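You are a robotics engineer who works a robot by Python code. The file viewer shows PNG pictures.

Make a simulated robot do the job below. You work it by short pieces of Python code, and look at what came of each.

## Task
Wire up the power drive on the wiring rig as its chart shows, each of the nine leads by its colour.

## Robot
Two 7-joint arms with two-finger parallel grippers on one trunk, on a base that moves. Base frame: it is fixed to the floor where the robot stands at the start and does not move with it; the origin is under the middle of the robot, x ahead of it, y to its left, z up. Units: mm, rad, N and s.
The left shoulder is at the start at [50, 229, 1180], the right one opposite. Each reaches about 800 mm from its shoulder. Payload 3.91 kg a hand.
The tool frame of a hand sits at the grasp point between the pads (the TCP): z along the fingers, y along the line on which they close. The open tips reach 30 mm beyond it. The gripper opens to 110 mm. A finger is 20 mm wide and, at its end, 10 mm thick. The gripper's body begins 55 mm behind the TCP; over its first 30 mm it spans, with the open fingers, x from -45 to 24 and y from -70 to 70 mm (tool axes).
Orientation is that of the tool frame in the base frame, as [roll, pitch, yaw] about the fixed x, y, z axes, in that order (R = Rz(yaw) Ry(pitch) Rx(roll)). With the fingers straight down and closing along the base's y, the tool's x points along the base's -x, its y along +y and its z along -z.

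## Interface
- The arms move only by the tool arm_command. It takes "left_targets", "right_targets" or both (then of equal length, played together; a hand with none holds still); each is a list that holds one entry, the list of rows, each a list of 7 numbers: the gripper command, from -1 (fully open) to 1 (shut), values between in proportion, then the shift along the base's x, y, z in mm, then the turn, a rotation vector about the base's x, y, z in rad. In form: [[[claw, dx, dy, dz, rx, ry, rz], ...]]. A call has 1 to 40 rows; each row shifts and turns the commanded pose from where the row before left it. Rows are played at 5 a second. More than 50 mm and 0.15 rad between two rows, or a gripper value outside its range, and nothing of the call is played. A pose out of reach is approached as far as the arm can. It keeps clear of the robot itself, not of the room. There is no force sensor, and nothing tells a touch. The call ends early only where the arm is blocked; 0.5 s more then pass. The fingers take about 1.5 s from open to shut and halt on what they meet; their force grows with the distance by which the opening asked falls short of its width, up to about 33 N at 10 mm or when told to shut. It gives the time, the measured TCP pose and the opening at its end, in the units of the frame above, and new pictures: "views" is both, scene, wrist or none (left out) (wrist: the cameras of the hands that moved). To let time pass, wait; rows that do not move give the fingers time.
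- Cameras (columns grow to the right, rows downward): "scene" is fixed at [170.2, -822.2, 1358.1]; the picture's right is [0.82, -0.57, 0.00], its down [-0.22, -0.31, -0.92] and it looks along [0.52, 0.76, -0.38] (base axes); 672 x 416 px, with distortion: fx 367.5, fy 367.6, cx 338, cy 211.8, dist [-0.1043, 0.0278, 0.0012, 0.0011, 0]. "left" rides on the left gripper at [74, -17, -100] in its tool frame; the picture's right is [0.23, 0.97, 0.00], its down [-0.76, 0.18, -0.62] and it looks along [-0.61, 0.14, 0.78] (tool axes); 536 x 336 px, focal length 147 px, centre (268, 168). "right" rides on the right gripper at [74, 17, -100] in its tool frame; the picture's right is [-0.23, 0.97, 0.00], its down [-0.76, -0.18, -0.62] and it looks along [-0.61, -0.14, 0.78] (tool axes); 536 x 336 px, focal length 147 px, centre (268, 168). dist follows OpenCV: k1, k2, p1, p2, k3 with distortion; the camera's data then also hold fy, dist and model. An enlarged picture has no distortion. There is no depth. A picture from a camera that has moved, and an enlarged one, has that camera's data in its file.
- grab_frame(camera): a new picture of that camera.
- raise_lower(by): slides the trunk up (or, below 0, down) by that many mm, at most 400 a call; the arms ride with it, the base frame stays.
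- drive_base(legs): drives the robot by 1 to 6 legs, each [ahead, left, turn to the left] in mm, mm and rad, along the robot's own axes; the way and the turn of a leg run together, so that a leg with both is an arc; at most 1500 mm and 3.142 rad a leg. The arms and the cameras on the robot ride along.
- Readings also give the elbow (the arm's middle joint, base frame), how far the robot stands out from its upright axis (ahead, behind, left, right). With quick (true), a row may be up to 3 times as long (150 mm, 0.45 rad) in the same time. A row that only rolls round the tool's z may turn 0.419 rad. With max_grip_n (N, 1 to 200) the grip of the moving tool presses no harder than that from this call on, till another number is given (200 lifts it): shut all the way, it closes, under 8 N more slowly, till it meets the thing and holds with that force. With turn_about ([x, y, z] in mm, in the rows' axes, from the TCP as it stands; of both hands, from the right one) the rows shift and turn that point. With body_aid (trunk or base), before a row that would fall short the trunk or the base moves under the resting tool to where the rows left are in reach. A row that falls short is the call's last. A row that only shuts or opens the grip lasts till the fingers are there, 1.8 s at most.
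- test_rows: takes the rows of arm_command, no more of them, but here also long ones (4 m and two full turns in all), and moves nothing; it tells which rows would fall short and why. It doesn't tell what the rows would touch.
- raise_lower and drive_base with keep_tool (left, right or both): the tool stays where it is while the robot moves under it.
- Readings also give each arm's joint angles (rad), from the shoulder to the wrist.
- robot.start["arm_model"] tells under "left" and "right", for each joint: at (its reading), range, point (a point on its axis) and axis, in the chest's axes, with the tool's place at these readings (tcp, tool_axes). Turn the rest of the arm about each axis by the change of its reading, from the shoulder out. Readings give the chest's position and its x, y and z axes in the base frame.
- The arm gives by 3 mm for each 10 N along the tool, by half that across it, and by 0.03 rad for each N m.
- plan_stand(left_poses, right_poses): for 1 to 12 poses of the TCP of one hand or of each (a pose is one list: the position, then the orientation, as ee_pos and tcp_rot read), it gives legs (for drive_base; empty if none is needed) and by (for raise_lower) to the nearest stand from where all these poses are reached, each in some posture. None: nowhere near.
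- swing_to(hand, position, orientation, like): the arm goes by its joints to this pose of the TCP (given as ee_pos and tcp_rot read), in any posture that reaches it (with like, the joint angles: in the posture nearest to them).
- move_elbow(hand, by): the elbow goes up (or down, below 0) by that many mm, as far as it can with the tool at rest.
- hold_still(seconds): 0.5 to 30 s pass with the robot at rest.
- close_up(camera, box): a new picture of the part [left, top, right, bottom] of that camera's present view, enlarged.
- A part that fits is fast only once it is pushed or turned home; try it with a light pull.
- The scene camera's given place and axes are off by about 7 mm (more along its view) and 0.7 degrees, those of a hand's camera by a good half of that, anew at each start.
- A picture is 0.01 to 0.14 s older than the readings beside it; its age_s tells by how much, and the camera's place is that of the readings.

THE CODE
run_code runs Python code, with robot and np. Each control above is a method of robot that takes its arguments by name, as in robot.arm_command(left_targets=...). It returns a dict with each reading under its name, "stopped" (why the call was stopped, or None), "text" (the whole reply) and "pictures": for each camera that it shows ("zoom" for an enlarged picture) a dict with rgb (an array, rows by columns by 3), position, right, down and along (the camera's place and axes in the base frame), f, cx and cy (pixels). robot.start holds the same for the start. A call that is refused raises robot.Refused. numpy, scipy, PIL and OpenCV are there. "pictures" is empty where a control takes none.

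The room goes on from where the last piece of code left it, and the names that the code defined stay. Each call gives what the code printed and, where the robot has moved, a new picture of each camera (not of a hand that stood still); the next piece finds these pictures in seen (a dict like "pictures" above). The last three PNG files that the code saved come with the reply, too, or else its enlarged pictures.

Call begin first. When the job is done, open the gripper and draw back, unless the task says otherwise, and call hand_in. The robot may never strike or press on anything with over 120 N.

Request:
begin()

```text
The code runs in /workdir/runs/start0.
time_s: 0.0
left_ee_pos: [282.2, 58.3, 1343.3]
left_tcp_rot: [-3.14, 0.001, 3.141]
left_width: 109.9
left_joint angles: [2.349, 0.368, -1.292, 1.59, -0.749, 2.011, -1.616]
left_elbow: [256.6, 321.6, 1390.5]
right_ee_pos: [364.8, -247.6, 1276.9]
right_tcp_rot: [-3.14, -0.001, 3.141]
right_width: 110.1
right_joint angles: [-0.222, 2.454, 0.7, 1.731, -0.667, 1.679, -2.503]
right_elbow: [115.9, -414.6, 1415.2]
trunk travel left (down, up): [-400.0, 103.0]
robot x, y, heading: [-0.2, -4.4, 0.0]
stands out: [412.0, 295.0, 389.0, 491.0]
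chest position: [-0.0, -0.5, 1179.8]
chest axes: [[1.0, 0.0, 0.0], [0.0, 1.0, 0.0], [0.0, 0.0, 1.0]]
at 0 s; pictures: scene, right, left
```

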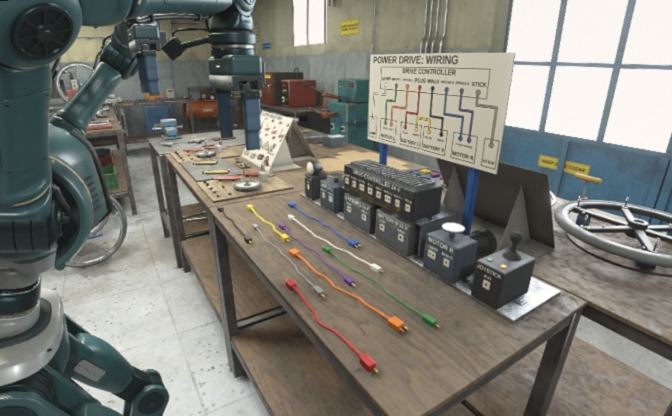

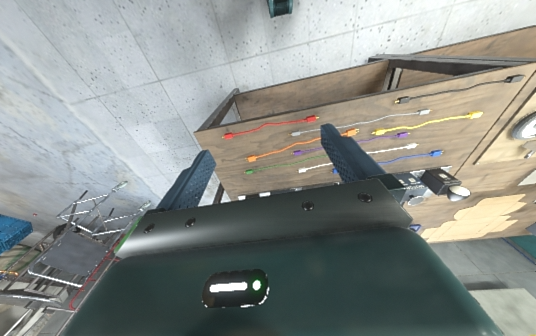

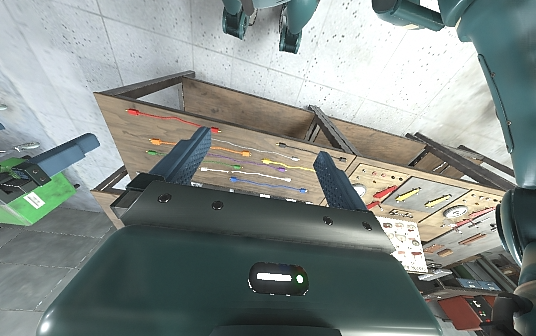

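```python
from PIL import Image
import cv2
def save(p,name):
    Image.fromarray(np.asarray(p['rgb']).astype(np.uint8)).save(name)
print(robot.start.keys())
print(robot.start['arm_model'])
for k,v in robot.start['pictures'].items():
    print(k,{a:b for a,b in v.items() if a!='rgb'})
r=robot.close_up(camera='scene',box=[360,45,525,180]); save(r['pictures']['zoom'],'chart.png')
print({a:b for a,b in r['pictures']['zoom'].items() if a!='rgb'}, r['pictures']['zoom']['rgb'].shape)
r=robot.close_up(camera='scene',box=[295,150,445,260]); save(r['pictures']['zoom'],'rig1.png')
r=robot.close_up(camera='scene',box=[400,200,560,320]); save(r['pictures']['zoom'],'rig2.png')
```

```text
dict_keys(['stopped', 'text', 'time_s', 'left_ee_pos', 'left_tcp_rot', 'left_width', 'left_joint angles', 'left_elbow', 'right_ee_pos', 'right_tcp_rot', 'right_width', 'right_joint angles', 'right_elbow', 'trunk travel left (down, up)', 'robot x, y, heading', 'stands out', 'chest position', 'chest axes', 'pictures', 'arm_model'])
{'left': {'at': [2.34921, 0.36914, -1.29189, 1.59069, -0.74892, 2.00992, -1.61565], 'range': [[-1.15192, 2.96706], [-0.40143, 2.56563], [-2.56563, 2.56563], [0.03491, 2.51327], [-2.86234, 2.86234], [-2.00713, 2.00713], [-3.00197, 3.00197]], 'point': [[50.0, 164.6, 0.0], [50.0, 229.0, 0.0], [111.8, 262.5, 60.9], [257.0, 322.9, 211.8], [274.1, 243.0, 266.0], [282.4, 58.7, 353.0], [282.5, 58.6, 298.0]], 'axis': [[0.0, -1.0, 0.0], [-0.7021, 0.0, 0.7121], [-0.6641, -0.3607, -0.6548], [0.7457, -0.2568, -0.6148], [-0.0404, 0.9036, -0.4265], [0.999, 0.0454, 0.0014], [-0.0015, 0.0014, 1.0]], 'slides': [False, False, False, False, False, False, False], 'tcp': [282.7, 58.4, 163.0], 'tool_axes': [[-1.0, -0.0006, -0.0015], [-0.0006, 1.0, -0.0014], [0.0015, -0.0014, -1.0]]}, 'right': {'at':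 [-0.22096, 2.45393, 0.70005, 1.73102, -0.66689, 1.67918, -2.50298], 'range': [[-1.15192, 2.96706], [-0.40143, 2.56563], [-2.56563, 2.56563], [0.03491, 2.51327], [-2.86234, 2.86234], [-2.00713, 2.00713], [-3.00197, 3.00197]], 'point': [[50.0, -164.6, 0.0], [50.0, -229.0, 0.0], [65.8, -288.0, 70.1], [119.2, -415.8, 238.3], [201.8, -369.9, 264.3], [364.7, -248.9, 286.4], [364.7, -248.9, 231.4]], 'axis': [[0.0, -1.0, 0.0], [-0.9757, 0.0, 0.2192], [0.1694, -0.6347, 0.7539], [-0.5222, 0.591, 0.6149], [0.7981, 0.5928, 0.1081], [-0.5962, 0.8028, -0.0001], [0.0, 0.0, -1.0]], 'slides': [False, False, False, False, False, False, False], 'tcp': [364.7, -248.9, 96.4], 'tool_axes': [[-1.0, -0.0002, 0.0], [-0.0002, 1.0, 0.0], [0.0, 0.0, -1.0]]}}
scene {'position': array([ 170.2, -822.2, 1358.1]), 'right': array([ 0.8246, -0.5657,  0.    ]), 'down': array([-0.2151, -0.3135, -0.9249]), 'along': array([ 0.5232,  0.7627, -0.3802]), 'f': 367.5, 'cx': 338.0, 'cy': 211.8, 'fy': 367.6, 'dist': array([-0.1043,  0.0278,  0.0012,  0.0011,  0.    ]), 'model': 'radial', 'age_s': 0.026}
right {'position': array([ 291. , -231.5, 1377.1]), 'right': array([ 2.266e-01,  9.740e-01, -7.000e-04]), 'down': array([ 0.7618, -0.1767,  0.6231]), 'along': array([ 0.6069, -0.1418, -0.7821]), 'f': 147.4, 'cx': 268.0, 'cy': 168.0, 'age_s': 0.02}
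left {'position': array([ 209.3,   42.2, 1444. ]), 'right': array([-2.276e-01,  9.737e-01, -2.000e-04]), 'down': array([0.7602, 0.1778, 0.625 ]), 'along': array([ 0.6086,  0.1421, -0.7807]), 'f': 147.4, 'cx': 268.0, 'cy': 168.0, 'age_s': 0.029}
{'position': array([ 170.2, -822.2, 1358.1]), 'right': array([ 0.8246, -0.5657,  0.    ]), 'down': array([-0.2151, -0.3135, -0.9249]), 'along': array([ 0.5232,  0.7627, -0.3802]), 'f': 1067.8, 'cx': 19.4, 'cy': 508.5, 'age_s': 0.026} (416, 672, 3)
at 0 s; pictures: chart.png, rig1.png, rig2.png
```

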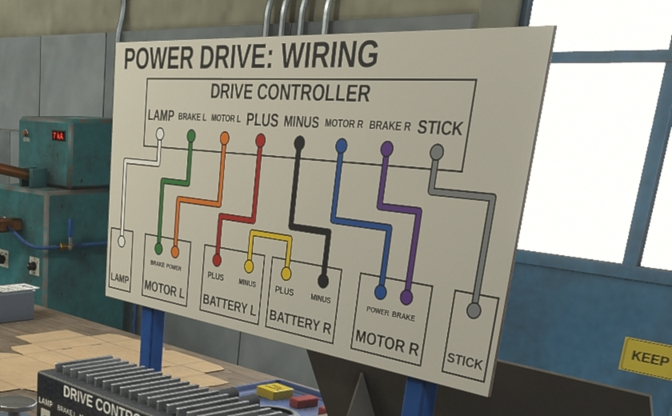

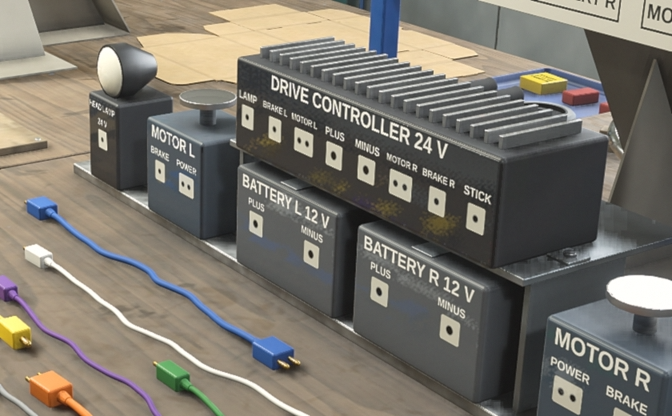

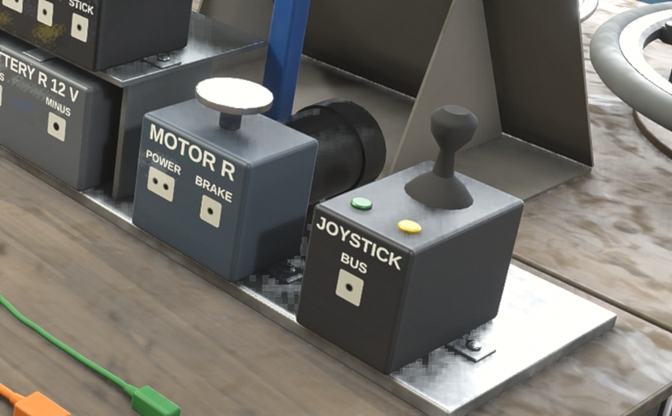

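```python
r=robot.close_up(camera='scene',box=[205,190,345,280]); save(r['pictures']['zoom'],'a.png')
r=robot.close_up(camera='scene',box=[270,225,410,312]); save(r['pictures']['zoom'],'b.png')
r=robot.close_up(camera='scene',box=[310,290,450,380]); save(r['pictures']['zoom'],'c.png')
print(robot.start['text'])
```

```text
time_s: 0.0
left_ee_pos: [282.2, 58.3, 1343.3]
left_tcp_rot: [-3.14, 0.001, 3.141]
left_width: 109.9
left_joint angles: [2.349, 0.368, -1.292, 1.59, -0.749, 2.011, -1.616]
left_elbow: [256.6, 321.6, 1390.5]
right_ee_pos: [364.8, -247.6, 1276.9]
right_tcp_rot: [-3.14, -0.001, 3.141]
right_width: 110.1
right_joint angles: [-0.222, 2.454, 0.7, 1.731, -0.667, 1.679, -2.503]
right_elbow: [115.9, -414.6, 1415.2]
trunk travel left (down, up): [-400.0, 103.0]
robot x, y, heading: [-0.2, -4.4, 0.0]
stands out: [412.0, 295.0, 389.0, 491.0]
chest position: [-0.0, -0.5, 1179.8]
chest axes: [[1.0, 0.0, 0.0], [0.0, 1.0, 0.0], [0.0, 0.0, 1.0]]
at 0 s; pictures: a.png, b.png, c.png
```

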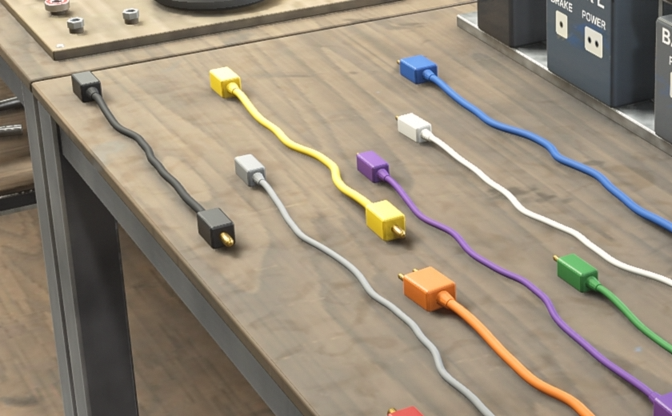

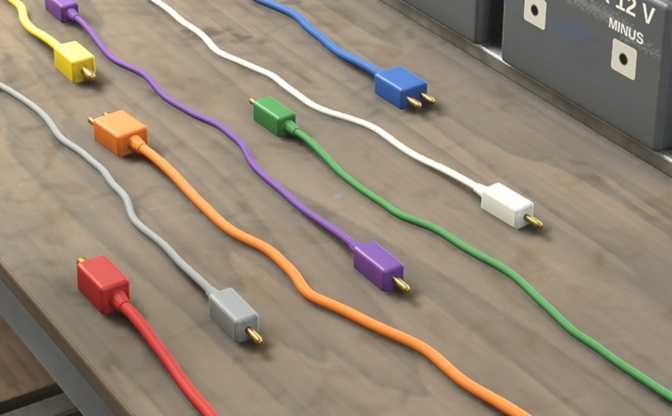

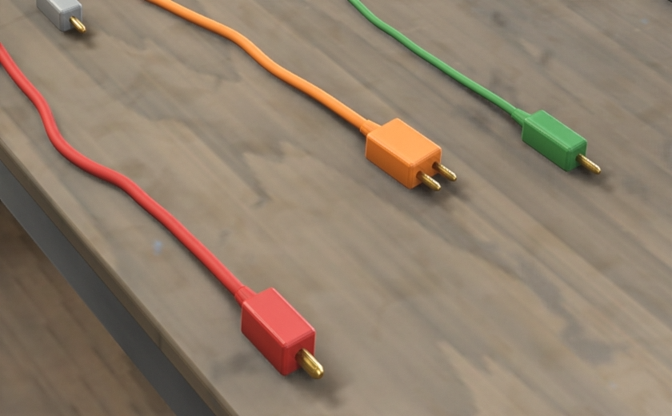

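```python
import time
from scipy.spatial.transform import Rotation as Rot
np.set_printoptions(precision=2,suppress=True,linewidth=150)
def ray(p,u,v):
    x=(u-p['cx'])/p['f']; y=(v-p['cy'])/p.get('fy',p['f'])
    if 'dist' in p and p['dist'] is not None:
        pt=cv2.undistortPoints(np.array([[[x,y]]],float),np.eye(3),np.array(p['dist'],float))[0,0]; x,y=pt
    d=np.array(p['along'])+x*np.array(p['right'])+y*np.array(p['down'])
    return np.array(p['position'],float),d/np.linalg.norm(d)
def proj(p,X):
    d=np.array(X,float)-p['position']
    z=d@p['along']; x=d@p['right']/z; y=d@p['down']/z
    if 'dist' in p and p['dist'] is not None:
        k1,k2,p1,p2,k3=p['dist']; r2=x*x+y*y; s=1+k1*r2+k2*r2*r2+k3*r2**3
        x,y=x*s+2*p1*x*y+p2*(r2+2*x*x), y*s+p1*(r2+2*y*y)+2*p2*x*y
    return np.array([p['cx']+p['f']*x,p['cy']+p.get('fy',p['f'])*y])
def tri(rays):
    A=np.zeros((3,3));b=np.zeros(3)
    for o,d in rays:
        M=np.eye(3)-np.outer(d,d);A+=M;b+=M@o
    X=np.linalg.solve(A,b)
    return X,[round(float(np.linalg.norm(np.cross(X-o,d))),1) for o,d in rays]
def onplane(p,u,v,ax,val):
    o,d=ray(p,u,v); return o+d*(val-o[ax])/d[ax]
S=robot.start['pictures']
for n,s,r_,l in [('red1',(367,363),(228,136),(134,112)),('red2',(291,285),(312,119),(214,130)),('or1',(396,324),(252,159),(155,142)),('blk2',(220,209),(515,79),(342,160)),('yel2',(250,207),(474,115),None),('blue2',(292,204),(436,153),(302,190)),('corner',(582,304),None,None)]:
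    rs=[ray(S['scene'],*s)]
    if r_: rs.append(ray(S['right'],*r_))
    if l: rs.append(ray(S['left'],*l))
    if len(rs)>1: print(n,*tri(rs))
```

```text
red1 [ 508.77 -434.66  850.83] [7.5, 7.3, 8.7]
red2 [ 515.8  -120.92  848.15] [6.9, 0.6, 6.5]
or1 [ 632.14 -379.86  850.62] [10.2, 3.9, 7.8]
blk2 [534.   499.23 843.6 ] [7.7, 2.8, 8.2]
yel2 [634.76 452.75 839.42] [2.7, 2.7]
blue2 [783.66 383.76 846.05] [7.0, 2.4, 6.0]
at 0 s; pictures: none, as the robot has not moved
```

```python
import pickle
ST={'r':robot.start}
GRIP={'left':-1.0,'right':-1.0}
def upd(r):
    if 'left_ee_pos' in r or 'right_ee_pos' in r:
        d=dict(ST['r']); d.update({k:v for k,v in r.items() if k!='pictures'}); ST['r']=d
    return r
def pose(h):
    r=ST['r']; return np.array(r[h+'_ee_pos'],float),Rot.from_euler('xyz',r[h+'_tcp_rot']).as_matrix()
def Rt(yaw=0,tilt=0,flip=False):
    # fingers down, leaning by tilt (deg) toward heading yaw (deg); camera on the rear/under side unless flip
    R0=np.diag([-1.,1,-1])
    if flip: R0=np.diag([1.,-1,-1])
    return Rot.from_euler('z',yaw,degrees=True).as_matrix()@Rot.from_euler('y',-tilt,degrees=True).as_matrix()@R0
def g_of(w): return float(np.clip(1-2*w/110,-1,1))
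def mkrows(p0,R0,p1,R1,g,step=30,astep=0.12,n=None):
    dp=np.array(p1,float)-p0; rv=Rot.from_matrix(R1@R0.T).as_rotvec()
    if n is None: n=int(max(1,np.ceil(np.linalg.norm(dp)/step),np.ceil(np.linalg.norm(rv)/astep)))
    return [[g,*(dp/n).tolist(),*(rv/n).tolist()] for _ in range(n)]
def play(h,rows,**kw):
    r=None
    for i in range(0,len(rows),40):
        r=upd(robot.arm_command(**{h+'_targets':[rows[i:i+40]]},**kw))
        if r['stopped']: print('STOPPED',r['stopped']); break
    return r
def move(h,p=None,R=None,g=None,step=30,astep=0.12,quiet=False,**kw):
    p0,R0=pose(h)
    p=p0 if p is None else np.array(p,float); R=R0 if R is None else R
    if g is not None: GRIP[h]=g
    r=play(h,mkrows(p0,R0,p,R,GRIP[h],step,astep),**kw)
    p2,R2=pose(h)
    if not quiet: print(h,'at',p2,'err',p2-p,'rot err deg',np.degrees(Rot.from_matrix(R2@R.T).as_rotvec()),'w',ST['r'][h+'_width'])
    return r
def test(h,p,R):
    p0,R0=pose(h)
    r=robot.test_rows(**{h+'_targets':[mkrows(p0,R0,p,R,GRIP[h],50,0.15)[:40]]}); return r['text']
print(Rt(0,30))
print(test('right',[600,-200,1080],Rt(0,30)))
print(test('left',[600,200,1080],Rt(0,30)))
```

```text
[[-0.87  0.    0.5 ]
 [ 0.    1.    0.  ]
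 [-0.5   0.   -0.87]]
every row is in reach
every row is in reach
at 0 s; pictures: scene
```

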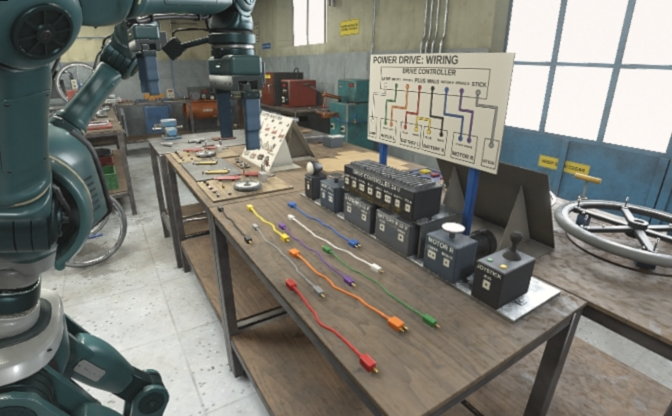

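```python
r=move('right',[600,-200,1080],Rt(0,30))
r=move('left',[600,200,1080],Rt(0,30))
print(r['text'])
```

```text
right at [ 600.  -202.2 1079.8] err [ 0.  -2.2 -0.2] rot err deg [0.18 0.21 0.14] w 110.1
left at [ 603.7  198.2 1077.1] err [ 3.7 -1.8 -2.9] rot err deg [-0.03  0.09 -0.22] w 109.9
time_s: 6.2
left_ee_pos: [603.7, 198.2, 1077.1]
left_tcp_rot: [-3.141, 0.522, 3.138]
left_width: 109.9
left_joint angles: [1.874, 0.681, -1.817, 1.553, -1.744, 1.189, -2.215]
left_elbow: [292.2, 407.4, 1251.5]
right_ee_pos: [599.6, -202.4, 1080.2]
right_tcp_rot: [3.138, 0.523, -3.141]
right_width: 110.1
right_joint angles: [-0.977, 2.56, 0.892, 1.573, -1.497, 0.927, -2.196]
right_elbow: [281.0, -387.4, 1320.1]
left joints allow a turn about the tool's z of: [0.698, -5.236]
trunk travel left (down, up): [-400.0, 103.0]
robot x, y, heading: [-0.2, -4.4, 0.0]
stands out: [626.0, 295.0, 478.0, 461.0]
chest position: [0.5, 0.4, 1180.7]
chest axes: [[1.0, 0.0, 0.0], [0.0, 1.0, -0.0001], [0.0, 0.0001, 1.0]]
at 6 s; pictures: scene, right, left
```

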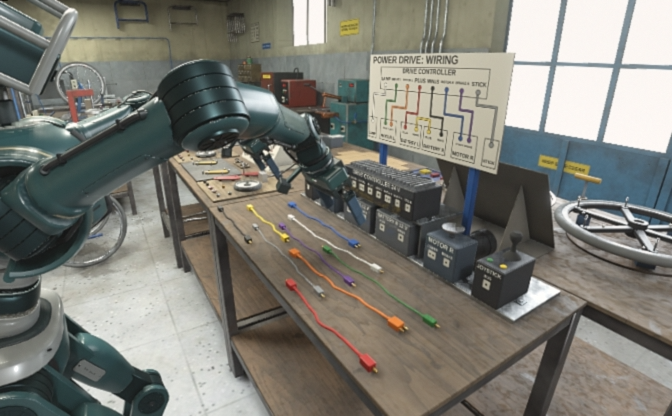

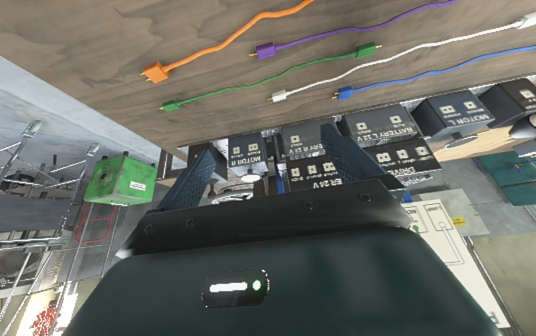

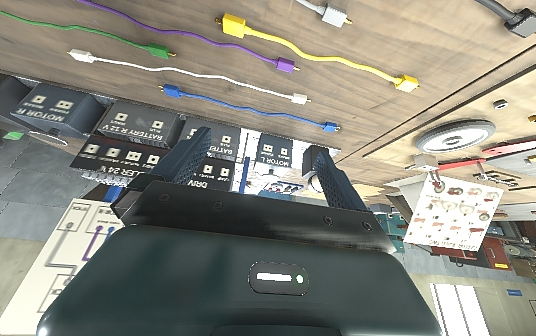

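```python
def meta(p): return {k:v for k,v in p.items() if k!='rgb'}
t=time.time()
r=robot.close_up(camera='right',box=[268,84,402,168]); z=r['pictures']['zoom']; print(meta(z),z['rgb'].shape,z['rgb'].dtype,time.time()-t)
print(r.keys()); print(r['text'])
r=robot.close_up(camera='right',box=[134,84,268,168]); z2=r['pictures']['zoom']; print(meta(z2))
print(meta(seen['right'])); print(meta(seen['left']))
r=robot.grab_frame(camera='right'); print(meta(r['pictures']['right'])); print(r['text'])
save(z,'a.png')
```

```text
{'position': array([ 483.5, -183.7, 1129.6]), 'right': array([0.2 , 0.97, 0.12]), 'down': array([ 0.35, -0.18,  0.92]), 'along': array([ 0.92, -0.14, -0.37]), 'f': 589.6, 'cx': 0.0, 'cy': 336.0, 'age_s': 0.049} (336, 536, 3) uint8 0.47585606575012207
dict_keys(['stopped', 'text', '4.00 times; it has an f, cx and cy of its own', 'pictures'])
4.00 times; it has an f, cx and cy of its own
{'position': array([ 483.5, -183.7, 1129.6]), 'right': array([0.2 , 0.97, 0.12]), 'down': array([ 0.35, -0.18,  0.92]), 'along': array([ 0.92, -0.14, -0.37]), 'f': 589.6, 'cx': 536.0, 'cy': 336.0, 'age_s': 0.049}
{'position': array([ 483.5, -183.7, 1129.6]), 'right': array([0.2 , 0.97, 0.12]), 'down': array([ 0.35, -0.18,  0.92]), 'along': array([ 0.92, -0.14, -0.37]), 'f': 147.4, 'cx': 268.0, 'cy': 168.0, 'age_s': 0.049}
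{'position': array([ 488. ,  182.2, 1128.7]), 'right': array([-0.19,  0.97, -0.11]), 'down': array([0.35, 0.18, 0.92]), 'along': array([ 0.92,  0.14, -0.38]), 'f': 147.4, 'cx': 268.0, 'cy': 168.0, 'age_s': 0.024}
{'position': array([ 483.5, -183.7, 1129.6]), 'right': array([0.2 , 0.97, 0.12]), 'down': array([ 0.35, -0.18,  0.92]), 'along': array([ 0.92, -0.14, -0.37]), 'f': 147.4, 'cx': 268.0, 'cy': 168.0, 'age_s': 0.049}
taken
at 6 s; pictures: a.png
```

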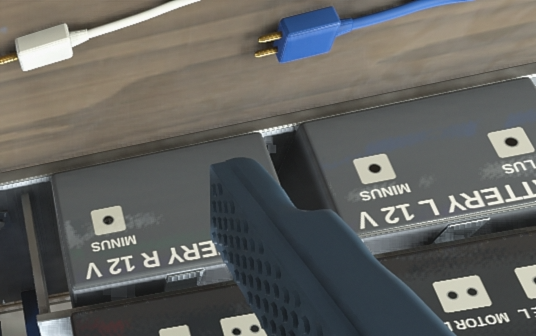

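```python
SHOTS=[]
def hi(cam,z=4,box=None):
    W,H=(672,416) if cam=='scene' else (536,336)
    tw,th=W/z,H/z
    if box is None: box=[0,0,W,H] if cam=='scene' else [0,0,536,252 if z==4 else 224]
    nx=int(np.ceil((box[2]-box[0])/tw-1e-6)); ny=int(np.ceil((box[3]-box[1])/th-1e-6))
    x0=min(box[0],W-nx*tw); y0=min(box[1],H-ny*th)
    tiles=[]
    for j in range(ny):
        for i in range(nx):
            b=[x0+i*tw,y0+j*th,x0+(i+1)*tw,y0+(j+1)*th]
            tiles.append(robot.close_up(camera=cam,box=[float(v) for v in b])['pictures']['zoom'])
    t0=tiles[0]
    img=np.zeros((ny*H+8,nx*W+8,3),np.uint8)
    if len(tiles)==1: img=t0['rgb']
    else:
        img=np.zeros((ny*H,nx*W,3),np.uint8)
        for t in tiles:
            s=t0['f']/t['f']
            M=np.array([[s,0,t0['cx']-0.5-s*(t['cx']-0.5)],[0,s,t0['cy']-0.5-s*(t['cy']-0.5)]])
            w=cv2.warpAffine(t['rgb'],M,(nx*W,ny*H),flags=cv2.INTER_LINEAR,borderMode=cv2.BORDER_REPLICATE)
            m=cv2.warpAffine(np.ones((H,W),np.uint8),M,(nx*W,ny*H),flags=cv2.INTER_NEAREST)
            img[m>0]=w[m>0]
    p=meta(t0); p['rgb']=img; p['cam']=cam
    if cam!='scene': p['tcp'],p['R']=pose(cam); p['q']=ST['r'][cam+'_joint angles']
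    p['chest']=ST['r']['chest position']; p['t']=ST['r']['time_s']
    p['id']=len(SHOTS); SHOTS.append(p)
    return p
def projN(p,X):
    d=X-p['position']; z=d@p['along']; z=np.where(z>1,z,np.nan)
    return p['cx']+p['f']*(d@p['right'])/z, p['cy']+p['f']*(d@p['down'])/z
def ortho(p,O,U,V,w,h,s):
    # pixel (i,j) centre -> O+U*(i+.5)/s+V*(j+.5)/s
    ii,jj=np.meshgrid((np.arange(w)+.5)/s,(np.arange(h)+.5)/s)
    X=np.array(O,float)+ii[...,None]*np.array(U,float)+jj[...,None]*np.array(V,float)
    u,v=projN(p,X)
    return cv2.remap(p['rgb'],np.nan_to_num(u-.5,nan=-9).astype(np.float32),np.nan_to_num(v-.5,nan=-9).astype(np.float32),cv2.INTER_CUBIC)
def ticks(img,a0,b0,s,gs,lines=False):
    # horizontal coordinate decreases from a0, vertical decreases from b0
    img=img.copy(); h,w=img.shape[:2]
    for a in np.arange(np.floor(a0/gs)*gs,a0-w/s,-gs):
        i=int((a0-a)*s); cv2.line(img,(i,0),(i,8),(255,255,0),1); cv2.putText(img,'%d'%a,(i-12,20),0,0.38,(255,255,0),1)
        for b in np.arange(np.floor(b0/gs)*gs,b0-h/s,-gs):
            j=int((b0-b)*s); cv2.drawMarker(img,(i,j),(0,255,255),cv2.MARKER_CROSS,5,1)
    for b in np.arange(np.floor(b0/gs)*gs,b0-h/s,-gs):
        j=int((b0-b)*s); cv2.line(img,(0,j),(8,j),(255,255,0),1); cv2.putText(img,'%d'%b,(10,j+4),0,0.38,(255,255,0),1)
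    return img
def top(p,z,xr,yr,s,gs=50):
    im=ortho(p,[xr[1],yr[1],z],[0,-1,0],[-1,0,0],int((yr[1]-yr[0])*s),int((xr[1]-xr[0])*s),s)
    return ticks(im,yr[1],xr[1],s,gs) if gs else im
def front(p,x,yr,zr,s,gs=50):
    im=ortho(p,[x,yr[1],zr[1]],[0,-1,0],[0,0,-1],int((yr[1]-yr[0])*s),int((zr[1]-zr[0])*s),s)
    return ticks(im,yr[1],zr[1],s,gs) if gs else im
def sv(im,name): Image.fromarray(im).save(name)
t=time.time()
pr=hi('right'); pl=hi('left'); print(time.time()-t, ST['r']['time_s'])
sv(pr['rgb'][::-1,::-1],'a.png'); sv(pl['rgb'][::-1,::-1],'b.png')
sv(np.vstack([top(pr,848,(460,960),(-560,560),1.2),top(pl,848,(460,960),(-560,560),1.2)]),'c.png')
```

```text
10.49894118309021 6.2
at 6 s; pictures: c.png
```

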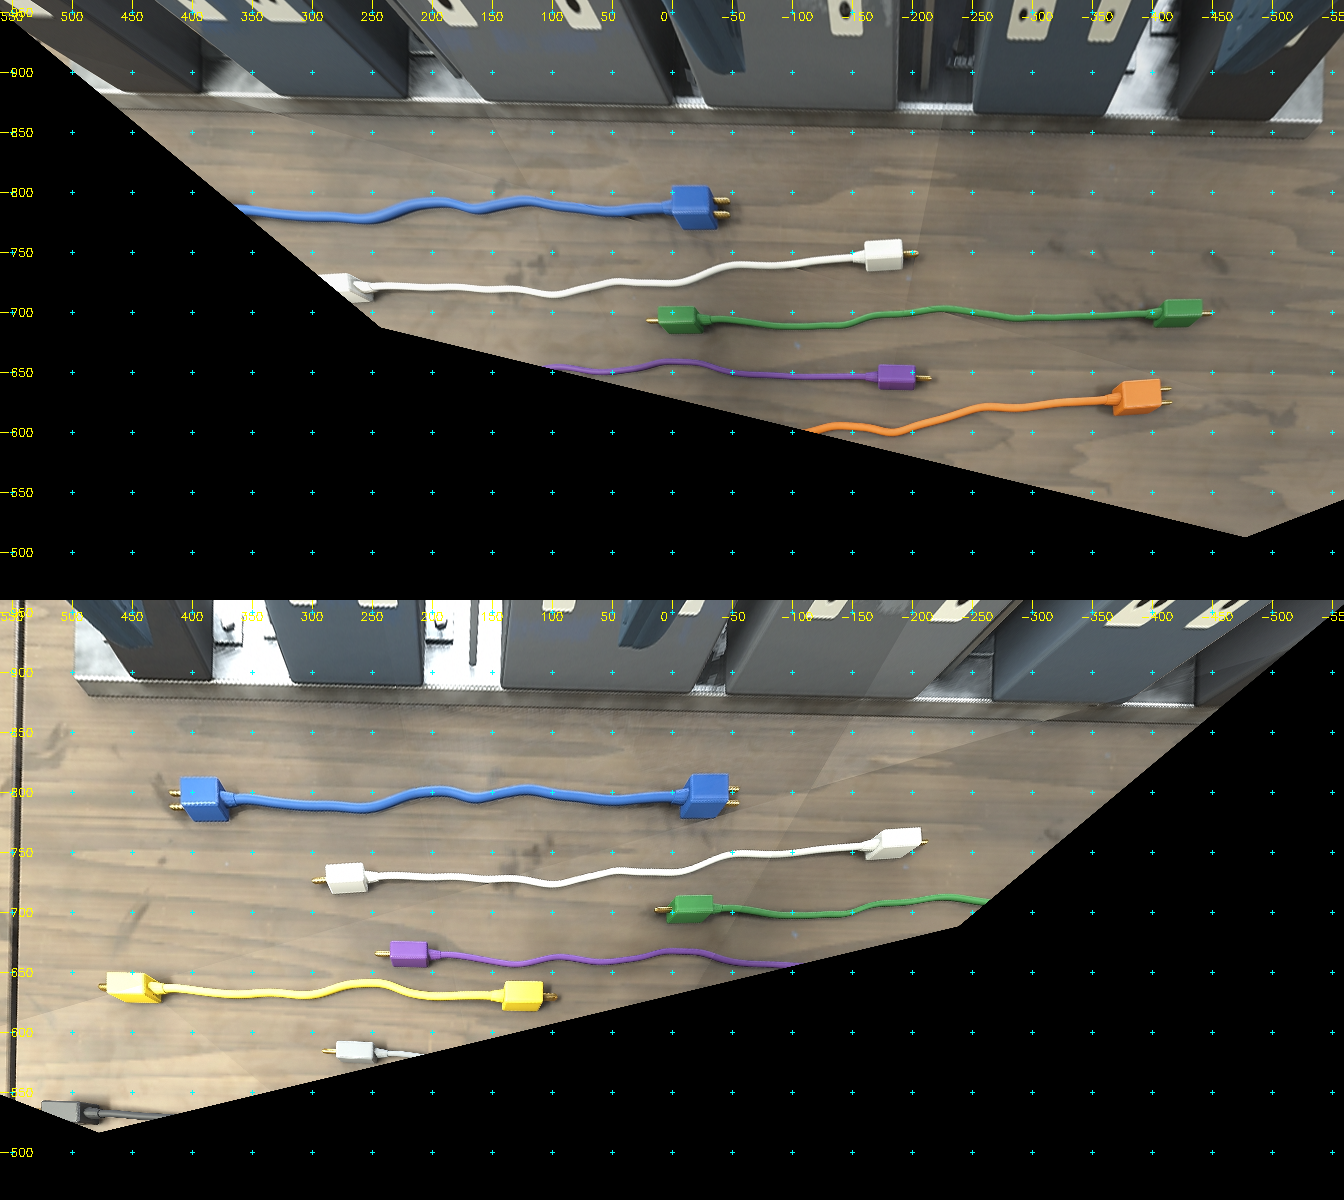

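```python
sv(np.vstack([front(pr,885,(-560,560),(830,1060),1.3),front(pl,890,(-560,560),(830,1060),1.3)]),'f1.png')
ps=hi('scene',3,[200,140,648,416])
sv(top(ps,848,(440,900),(-560,580),1.2),'f2.png')
```

```text
at 6 s; pictures: f1.png, f2.png
```

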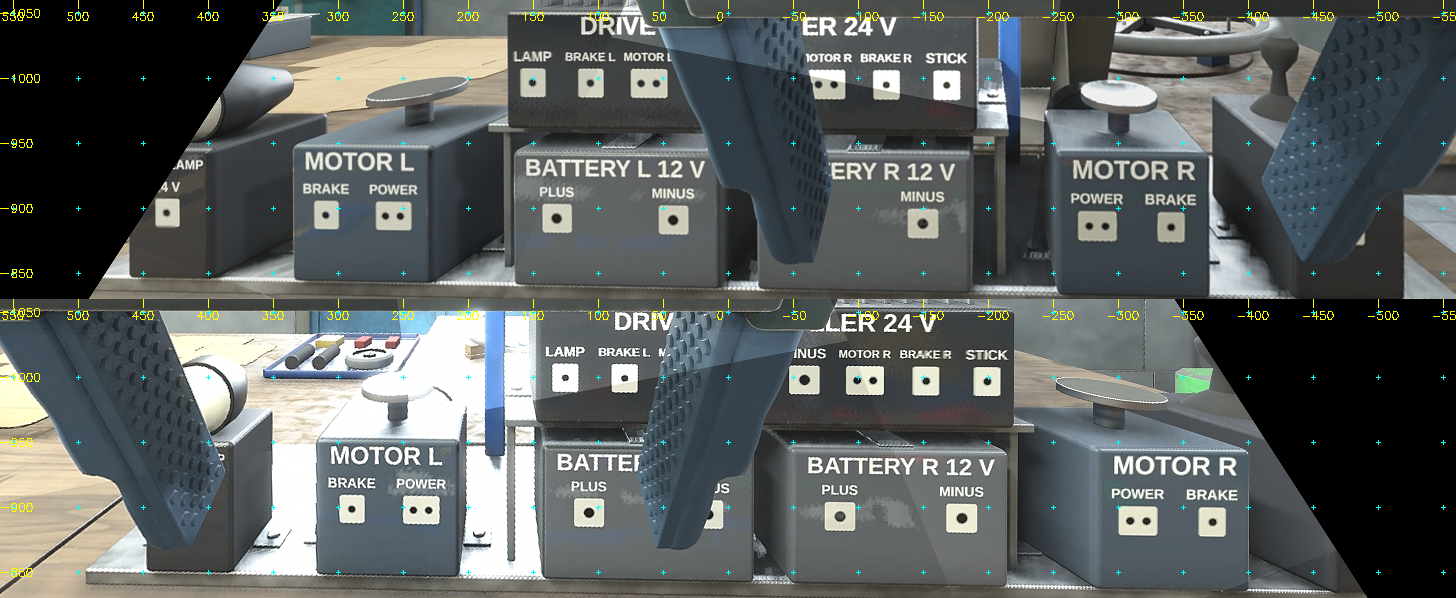

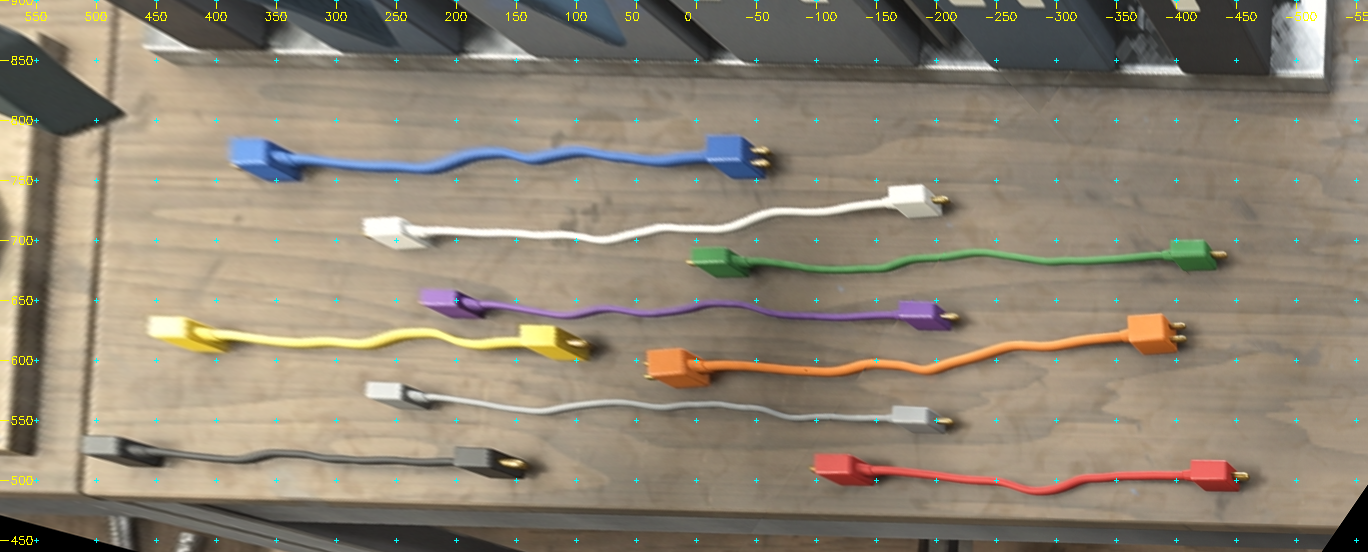

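```python
def P6(p,R): return [*map(float,p),*Rot.from_matrix(R).as_euler('xyz').tolist()]
for tilt in (30,40):
    r=robot.plan_stand(left_poses=[P6([860,118,915],Rt(0,tilt))],right_poses=[P6([860,2,1018],Rt(0,tilt))]); print(r['text'])
    r=robot.plan_stand(left_poses=[P6([860,420,915],Rt(0,tilt))],right_poses=[P6([860,137,1018],Rt(0,tilt))]); print(r['text'])
r=robot.plan_stand(left_poses=[P6([795,385,872],Rt(90,30))],right_poses=[P6([795,-10,872],Rt(-90,30))]); print(r['text'])
r=robot.plan_stand(left_poses=[P6([515,-120,872],Rt(90,30))],right_poses=[P6([515,-430,872],Rt(-90,30))]); print(r['text'])
z=robot.close_up(camera='scene',box=[0,230,300,416])['pictures']['zoom']; save(z,'g1.png')
print(onplane(S['scene'],165,402,2,80), onplane(S['scene'],160,385,2,150))
```

```text
legs: None
by: None
legs: [[150.0, 300.0, 0.0]]
by: -100.0
legs: [[150.0, 75.0, 0.0]]
by: -100.0
legs: [[150.0, 225.0, 0.0]]
by: -100.0
legs: None
by: None
legs: [[150.0, -150.0, 0.0]]
by: 0.0
[167.57 441.94  80.  ] [167.9  471.83 150.  ]
at 6 s; pictures: scene, g1.png
```

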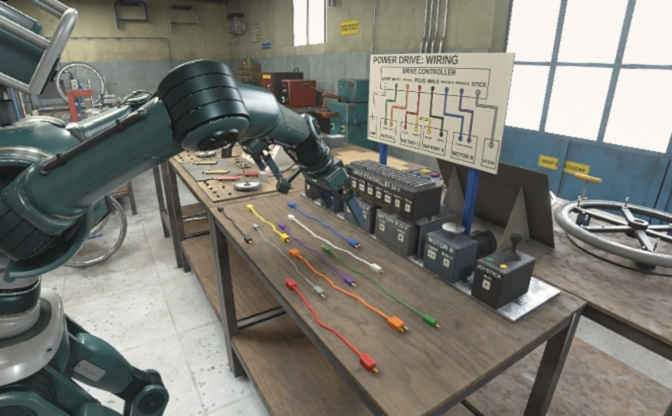

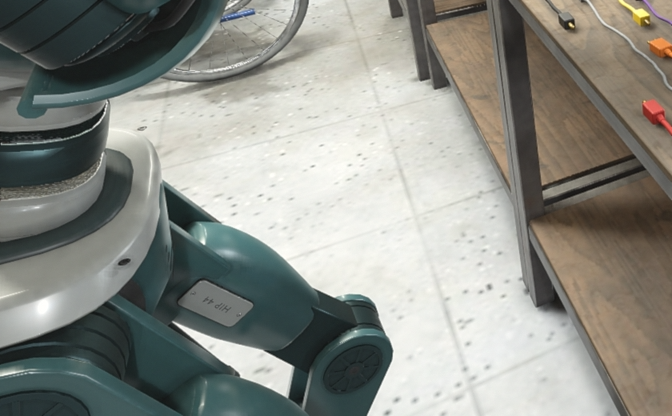

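```python
AM=robot.start['arm_model']
def fk(h,q,full=False):
    m=AM[h]; Rm=np.eye(3); t=np.zeros(3); pts=[]; axs=[]
    for i in range(7):
        a=np.array(m['axis'][i]); a=a/np.linalg.norm(a); p=np.array(m['point'][i])
        pts.append(Rm@p+t); axs.append(Rm@a)
        Ri=Rot.from_rotvec(a*(q[i]-m['at'][i])).as_matrix()
        t=Rm@(p-Ri@p)+t; Rm=Rm@Ri
    T=Rm@np.array(m['tcp'])+t; RR=Rm@np.array(m['tool_axes']).T
    return (T,RR,np.array(pts),np.array(axs)) if full else (T,RR)
for h in ('left','right'):
    T,RR,pts,axs=fk(h,ST['r'][h+'_joint angles'],True)
    print(h,T+np.array(ST['r']['chest position']),pose(h)[0],np.degrees(Rot.from_matrix(RR@pose(h)[1].T).as_rotvec()))
    q=list(AM[h]['at'])
    for e in (0.035,0.2,0.3,0.4,0.5,0.7):
        q[3]=e; T,RR,pts,axs=fk(h,q,True); print(e,np.linalg.norm(pts[5]-pts[1]).round(),end='; ')
    print()
for h,s in (('left',1),('right',-1)):
    print(test(h,[200,s*420,1050],Rt(0,0)))
```

```text
left [ 603.06  199.54 1077.6 ] [ 603.7  198.2 1077.1] [-0.    0.13  0.21]
0.035 611.0; 0.2 611.0; 0.3 609.0; 0.4 606.0; 0.5 601.0; 0.7 587.0; 
right [ 599.63 -200.37 1080.23] [ 599.6 -202.4 1080.2] [ 0.07 -0.1   0.02]
0.035 611.0; 0.2 611.0; 0.3 609.0; 0.4 606.0; 0.5 601.0; 0.7 587.0; 
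every row is in reach
every row is in reach
at 6 s; pictures: scene
```

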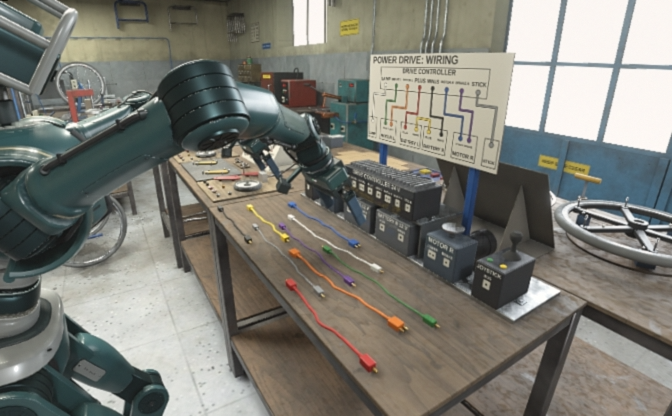

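```python
for h,s in (('left',1),('right',-1)):
    r=move(h,[200,s*420,1050],Rt(0,0),step=40)
print(r['stands out'],r['chest position'],r['left_elbow'],r['right_elbow'])
for i in range(3):
    r=upd(robot.raise_lower(by=-50)); print(r['stands out'],r['chest position'],r['robot x, y, heading'],r['stopped'])
```

```text
left at [ 200.   422.1 1050.7] err [0.  2.1 0.7] rot err deg [ 0.26 -0.17 -0.09] w 109.9
right at [ 198.9 -419.2 1051.1] err [-1.1  0.8  1.1] rot err deg [-0.03 -0.17  0.15] w 110.1
[295.0, 295.0, 571.0, 572.0] [0.6, -1.2, 1180.4] [-68.4, 512.0, 1137.0] [-57.6, -509.7, 1108.7]
[295.0, 295.0, 571.0, 573.0] [-0.4, -0.7, 1129.5] [-0.2, -4.4, 0.0] None
[295.0, 295.0, 571.0, 573.0] [0.4, -0.6, 1080.1] [-0.2, -4.4, 0.0] None
[295.0, 295.0, 571.0, 573.0] [-0.4, -0.0, 1031.4] [-0.2, -4.4, 0.0] None
at 16 s; pictures: scene, right, left
```

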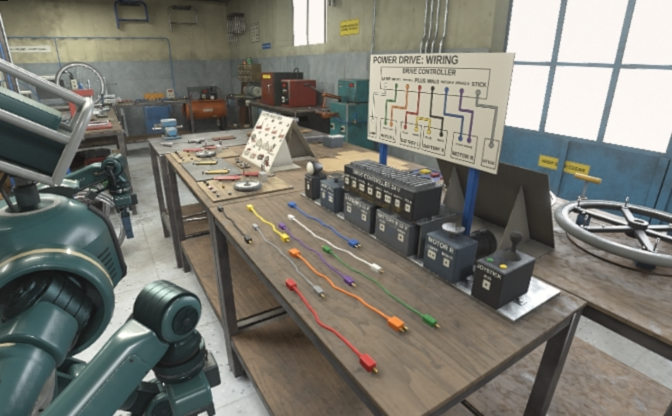

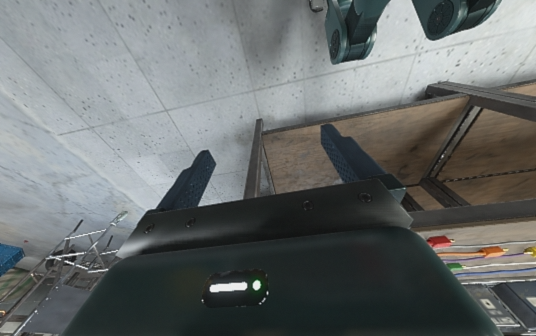

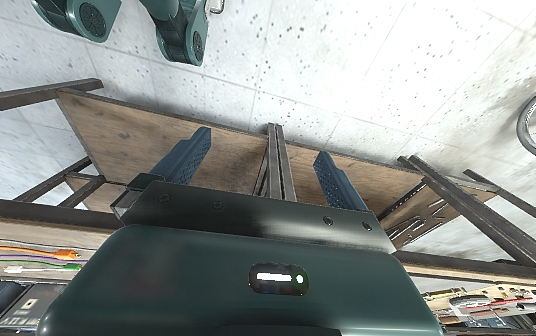

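```python
r=upd(robot.raise_lower(by=110))
for h,s in (('left',1),('right',-1)):
    r=move(h,[380,s*230,1100],Rt(0,0),step=40)
print(r['stands out'],r['chest position'],r['left_elbow'],r['right_elbow'])
pr=hi('right'); pl=hi('left')
sv(np.vstack([top(pr,842,(400,900),(-600,600),1.1),top(pl,842,(400,900),(-600,600),1.1)]),'h1.png')
```

```text
left at [ 380.5  228.9 1102.1] err [ 0.5 -1.1  2.1] rot err deg [0.43 0.12 0.15] w 109.9
right at [ 384.  -227.7 1100.1] err [4.  2.3 0.1] rot err deg [-0.26  0.06  0.09] w 110.1
[430.0, 295.0, 537.0, 535.0] [0.4, -0.9, 1140.0] [227.8, 476.3, 1207.9] [200.0, -469.1, 1269.7]
at 21 s; pictures: scene, right, left, h1.png
```

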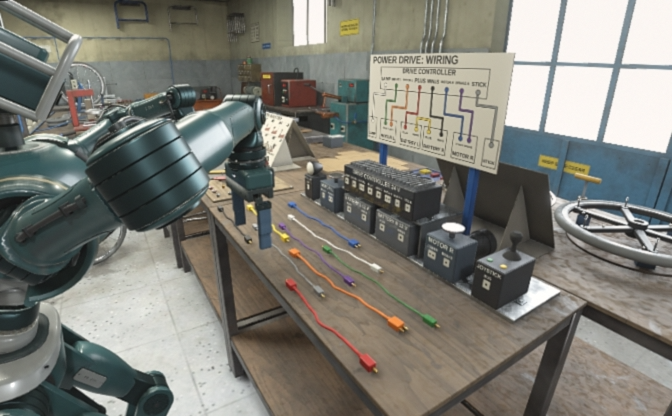

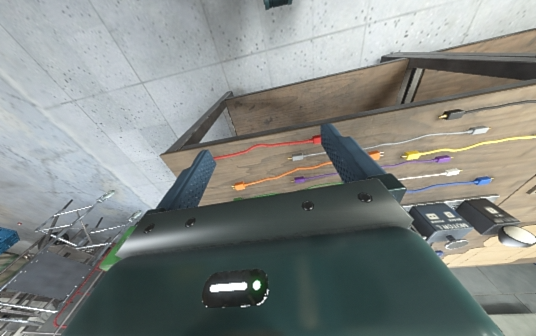

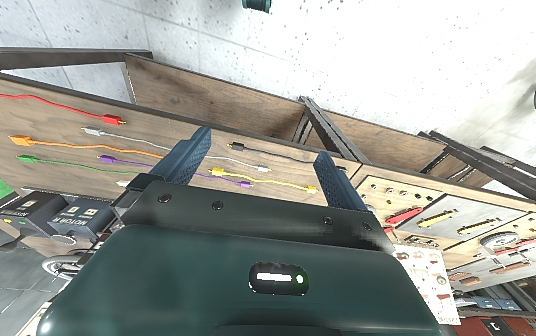

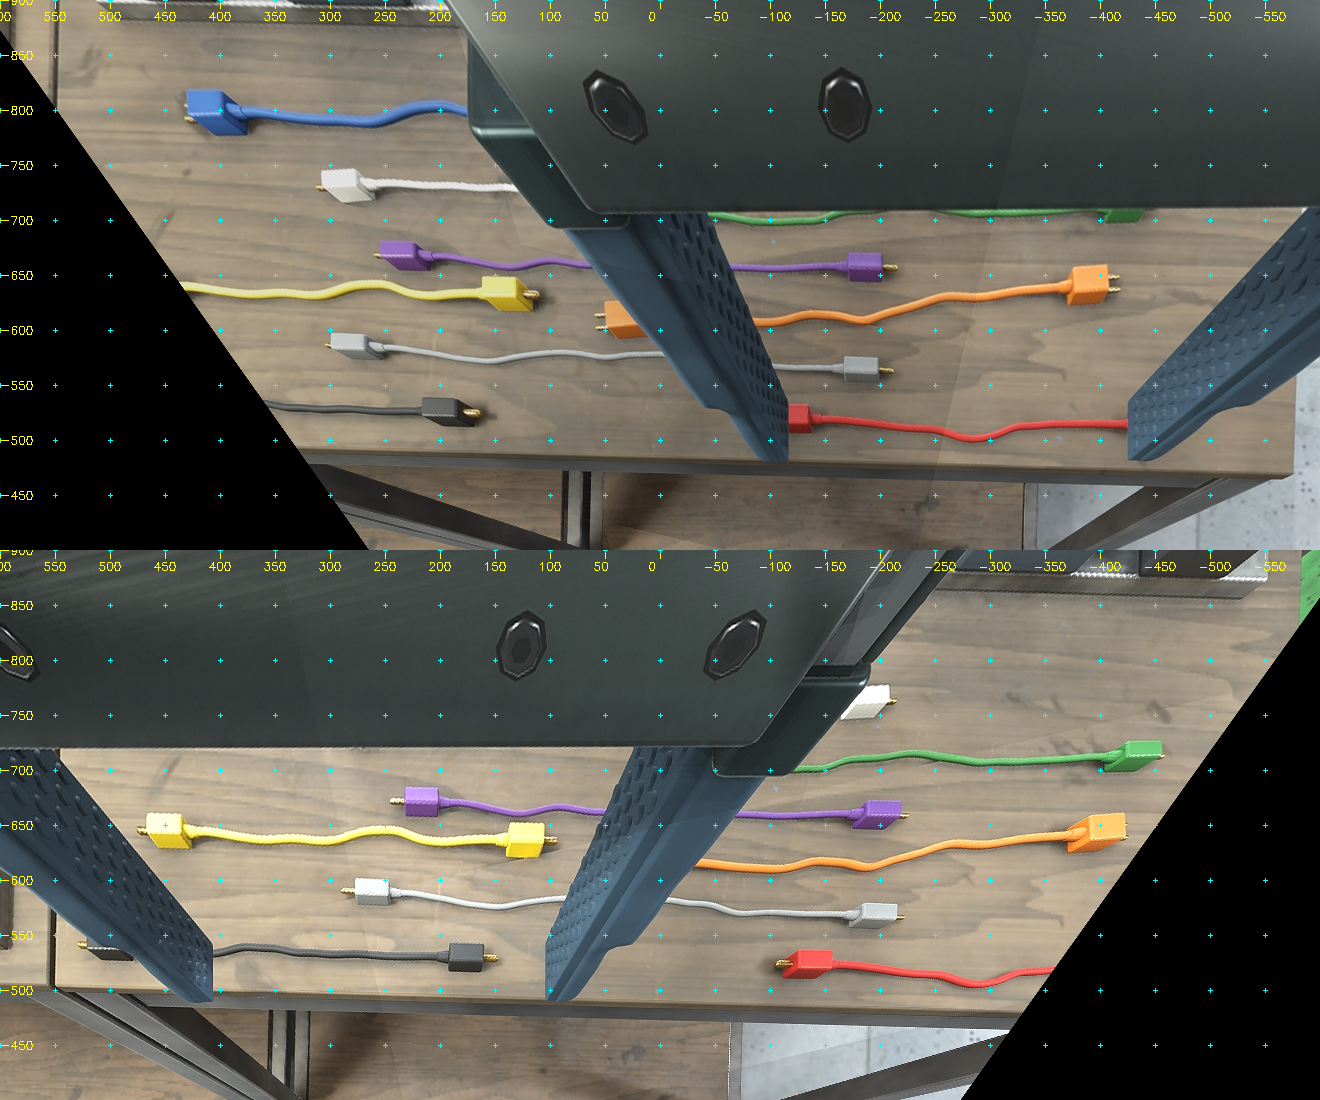

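```python
r=upd(robot.drive_base(legs=[[155,0,0]])); print(r['text'])
for h,s in (('left',1),('right',-1)):
    r=move(h,[720,s*150,1010],Rt(0,35),step=40)
print(r['chest position'],r['left_elbow'],r['right_elbow'])
```

```text
time_s: 23.0
left_ee_pos: [534.3, 229.6, 1101.2]
left_tcp_rot: [-3.138, -0.001, 3.141]
left_width: 109.9
left_joint angles: [1.927, 0.977, -1.48, 2.0, -1.216, 1.829, -2.063]
left_elbow: [382.0, 474.6, 1207.4]
right_ee_pos: [537.0, -229.4, 1100.0]
right_tcp_rot: [-3.137, -0.001, -3.14]
right_width: 110.1
right_joint angles: [-0.822, 2.208, 1.173, 1.993, -1.094, 1.609, -2.162]
right_elbow: [354.8, -465.5, 1270.1]
trunk travel left (down, up): [-360.0, 143.0]
robot x, y, heading: [153.1, -0.6, 0.003]
stands out: [431.0, 295.0, 538.0, 536.0]
chest position: [154.3, 1.0, 1139.6]
chest axes: [[1.0, 0.0, -0.0006], [0.0, 1.0, 0.0], [0.0006, 0.0, 1.0]]
left at [ 721.   149.3 1010.1] err [ 1.  -0.7  0.1] rot err deg [-0.12  0.28  0.06] w 109.9
right at [ 721.4 -147.3 1009. ] err [ 1.4  2.7 -1. ] rot err deg [ 0.26  0.34 -0.02] w 110.1
[154.7, 1.0, 1140.8] [458.6, 404.8, 1170.1] [450.4, -385.8, 1250.0]
at 26 s; pictures: scene, right, left
```

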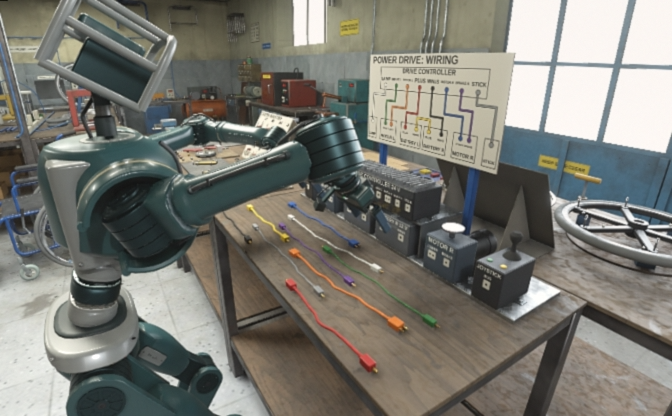

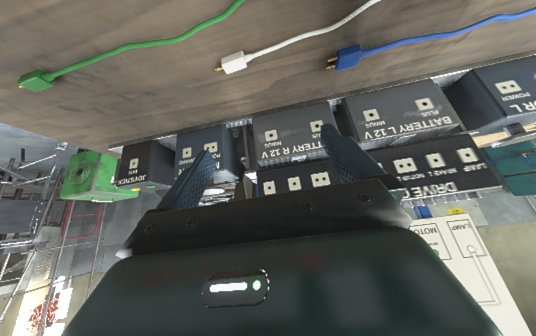

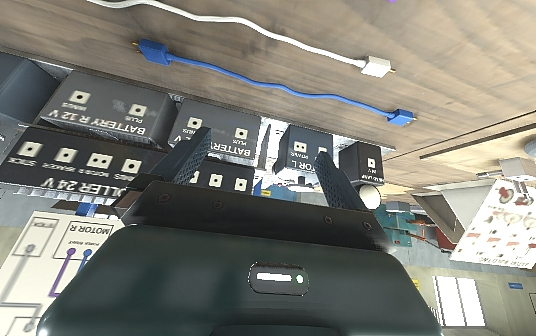

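```python
pr=hi('right'); pl=hi('left')
sv(np.vstack([front(pr,880,(-560,500),(830,1060),1.4),front(pl,885,(-560,500),(830,1060),1.4)]),'i1.png')
rec=[]
for i in range(10):
    s=1 if i%2==0 else -1
    r=upd(robot.arm_command(left_targets=[[[-1,0,s*10,0,0,0,0]]],right_targets=[[[-1,0,s*10,0,0,0,0]]]))
    c=robot.grab_frame(camera='right')['pictures']['right']
    T,RR=fk('right',r['right_joint angles'])
    off=np.array([0,10*(s==1),0])
    Rm=pose('right')[1]; Cm=np.array([c['right'],c['down'],c['along']]).T
    print(pose('right')[0]-off,T-off,r['chest position'],c['position']-off,np.degrees(Rot.from_matrix(Rm@Rt(0,35).T).as_rotvec()),np.degrees(Rot.from_matrix(Rm.T@Cm).as_rotvec()),r['time_s'])
```

```text
[ 722.4 -150.2 1009.8] [ 567.53 -148.69 -130.98] [154.8, 1.0, 1140.8] [ 604.  -132.3 1050.2] [ 0.26  0.22 -0.02] [-27.61 -34.48  98.75] 26.9
[ 720.4 -149.8 1009.5] [ 566.67 -149.14 -130.37] [154.8, 1.1, 1140.8] [ 603.6 -131.9 1050.8] [0.36 0.22 0.04] [-27.44 -34.52  98.81] 27.6
[ 721.5 -150.9 1008.5] [ 566.46 -149.1  -131.23] [154.8, 0.8, 1140.8] [ 602.9 -133.  1050.4] [ 0.26  0.22 -0.02] [-27.46 -34.5   98.84] 28.3
[ 720.6 -149.7 1010.3] [ 566.37 -150.1  -130.33] [154.8, 1.2, 1140.8] [ 602.5 -133.8 1049.6] [0.36 0.22 0.04] [-27.49 -34.45  98.84] 28.9
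[ 719.9 -150.2 1010.7] [ 565.56 -150.45 -129.89] [154.8, 0.9, 1140.8] [ 601.8 -133.6 1052.6] [ 0.26  0.22 -0.02] [-27.57 -34.5   98.85] 29.5
[ 719.4 -148.5 1010.3] [ 564.55 -148.64 -129.97] [154.8, 1.1, 1140.8] [ 601.3 -133.4 1051. ] [0.36 0.22 0.04] [-27.55 -34.51  98.79] 30.1
[ 720.1 -150.3 1010.6] [ 565.01 -149.26 -130.31] [154.8, 0.9, 1141.0] [ 601.8 -132.9 1050.7] [ 0.26  0.22 -0.02] [-27.5  -34.53  98.68] 30.9
[ 719.4 -148.4 1010.3] [ 564.72 -149.48 -129.57] [154.8, -0.4, 1139.4] [ 600.9 -134.  1049.7] [ 0.36 -0.01  0.1 ] [-27.25 -34.48  98.75] 31.6
[ 719.5 -150.7 1009.6] [ 565.23 -149.81 -131.12] [155.7, -0.5, 1141.7] [ 602.3 -132.7 1050.7] [ 0.36  0.11 -0.01] [-27.29 -34.4   98.72] 32.2
[ 720.1 -150.1 1009.4] [ 566.09 -150.47 -131.08] [155.7, -0.4, 1141.7] [ 603.  -133.  1050.9] [0.45 0.11 0.05] [-27.41 -34.53  98.67] 32.9
at 33 s; pictures: scene, i1.png
```

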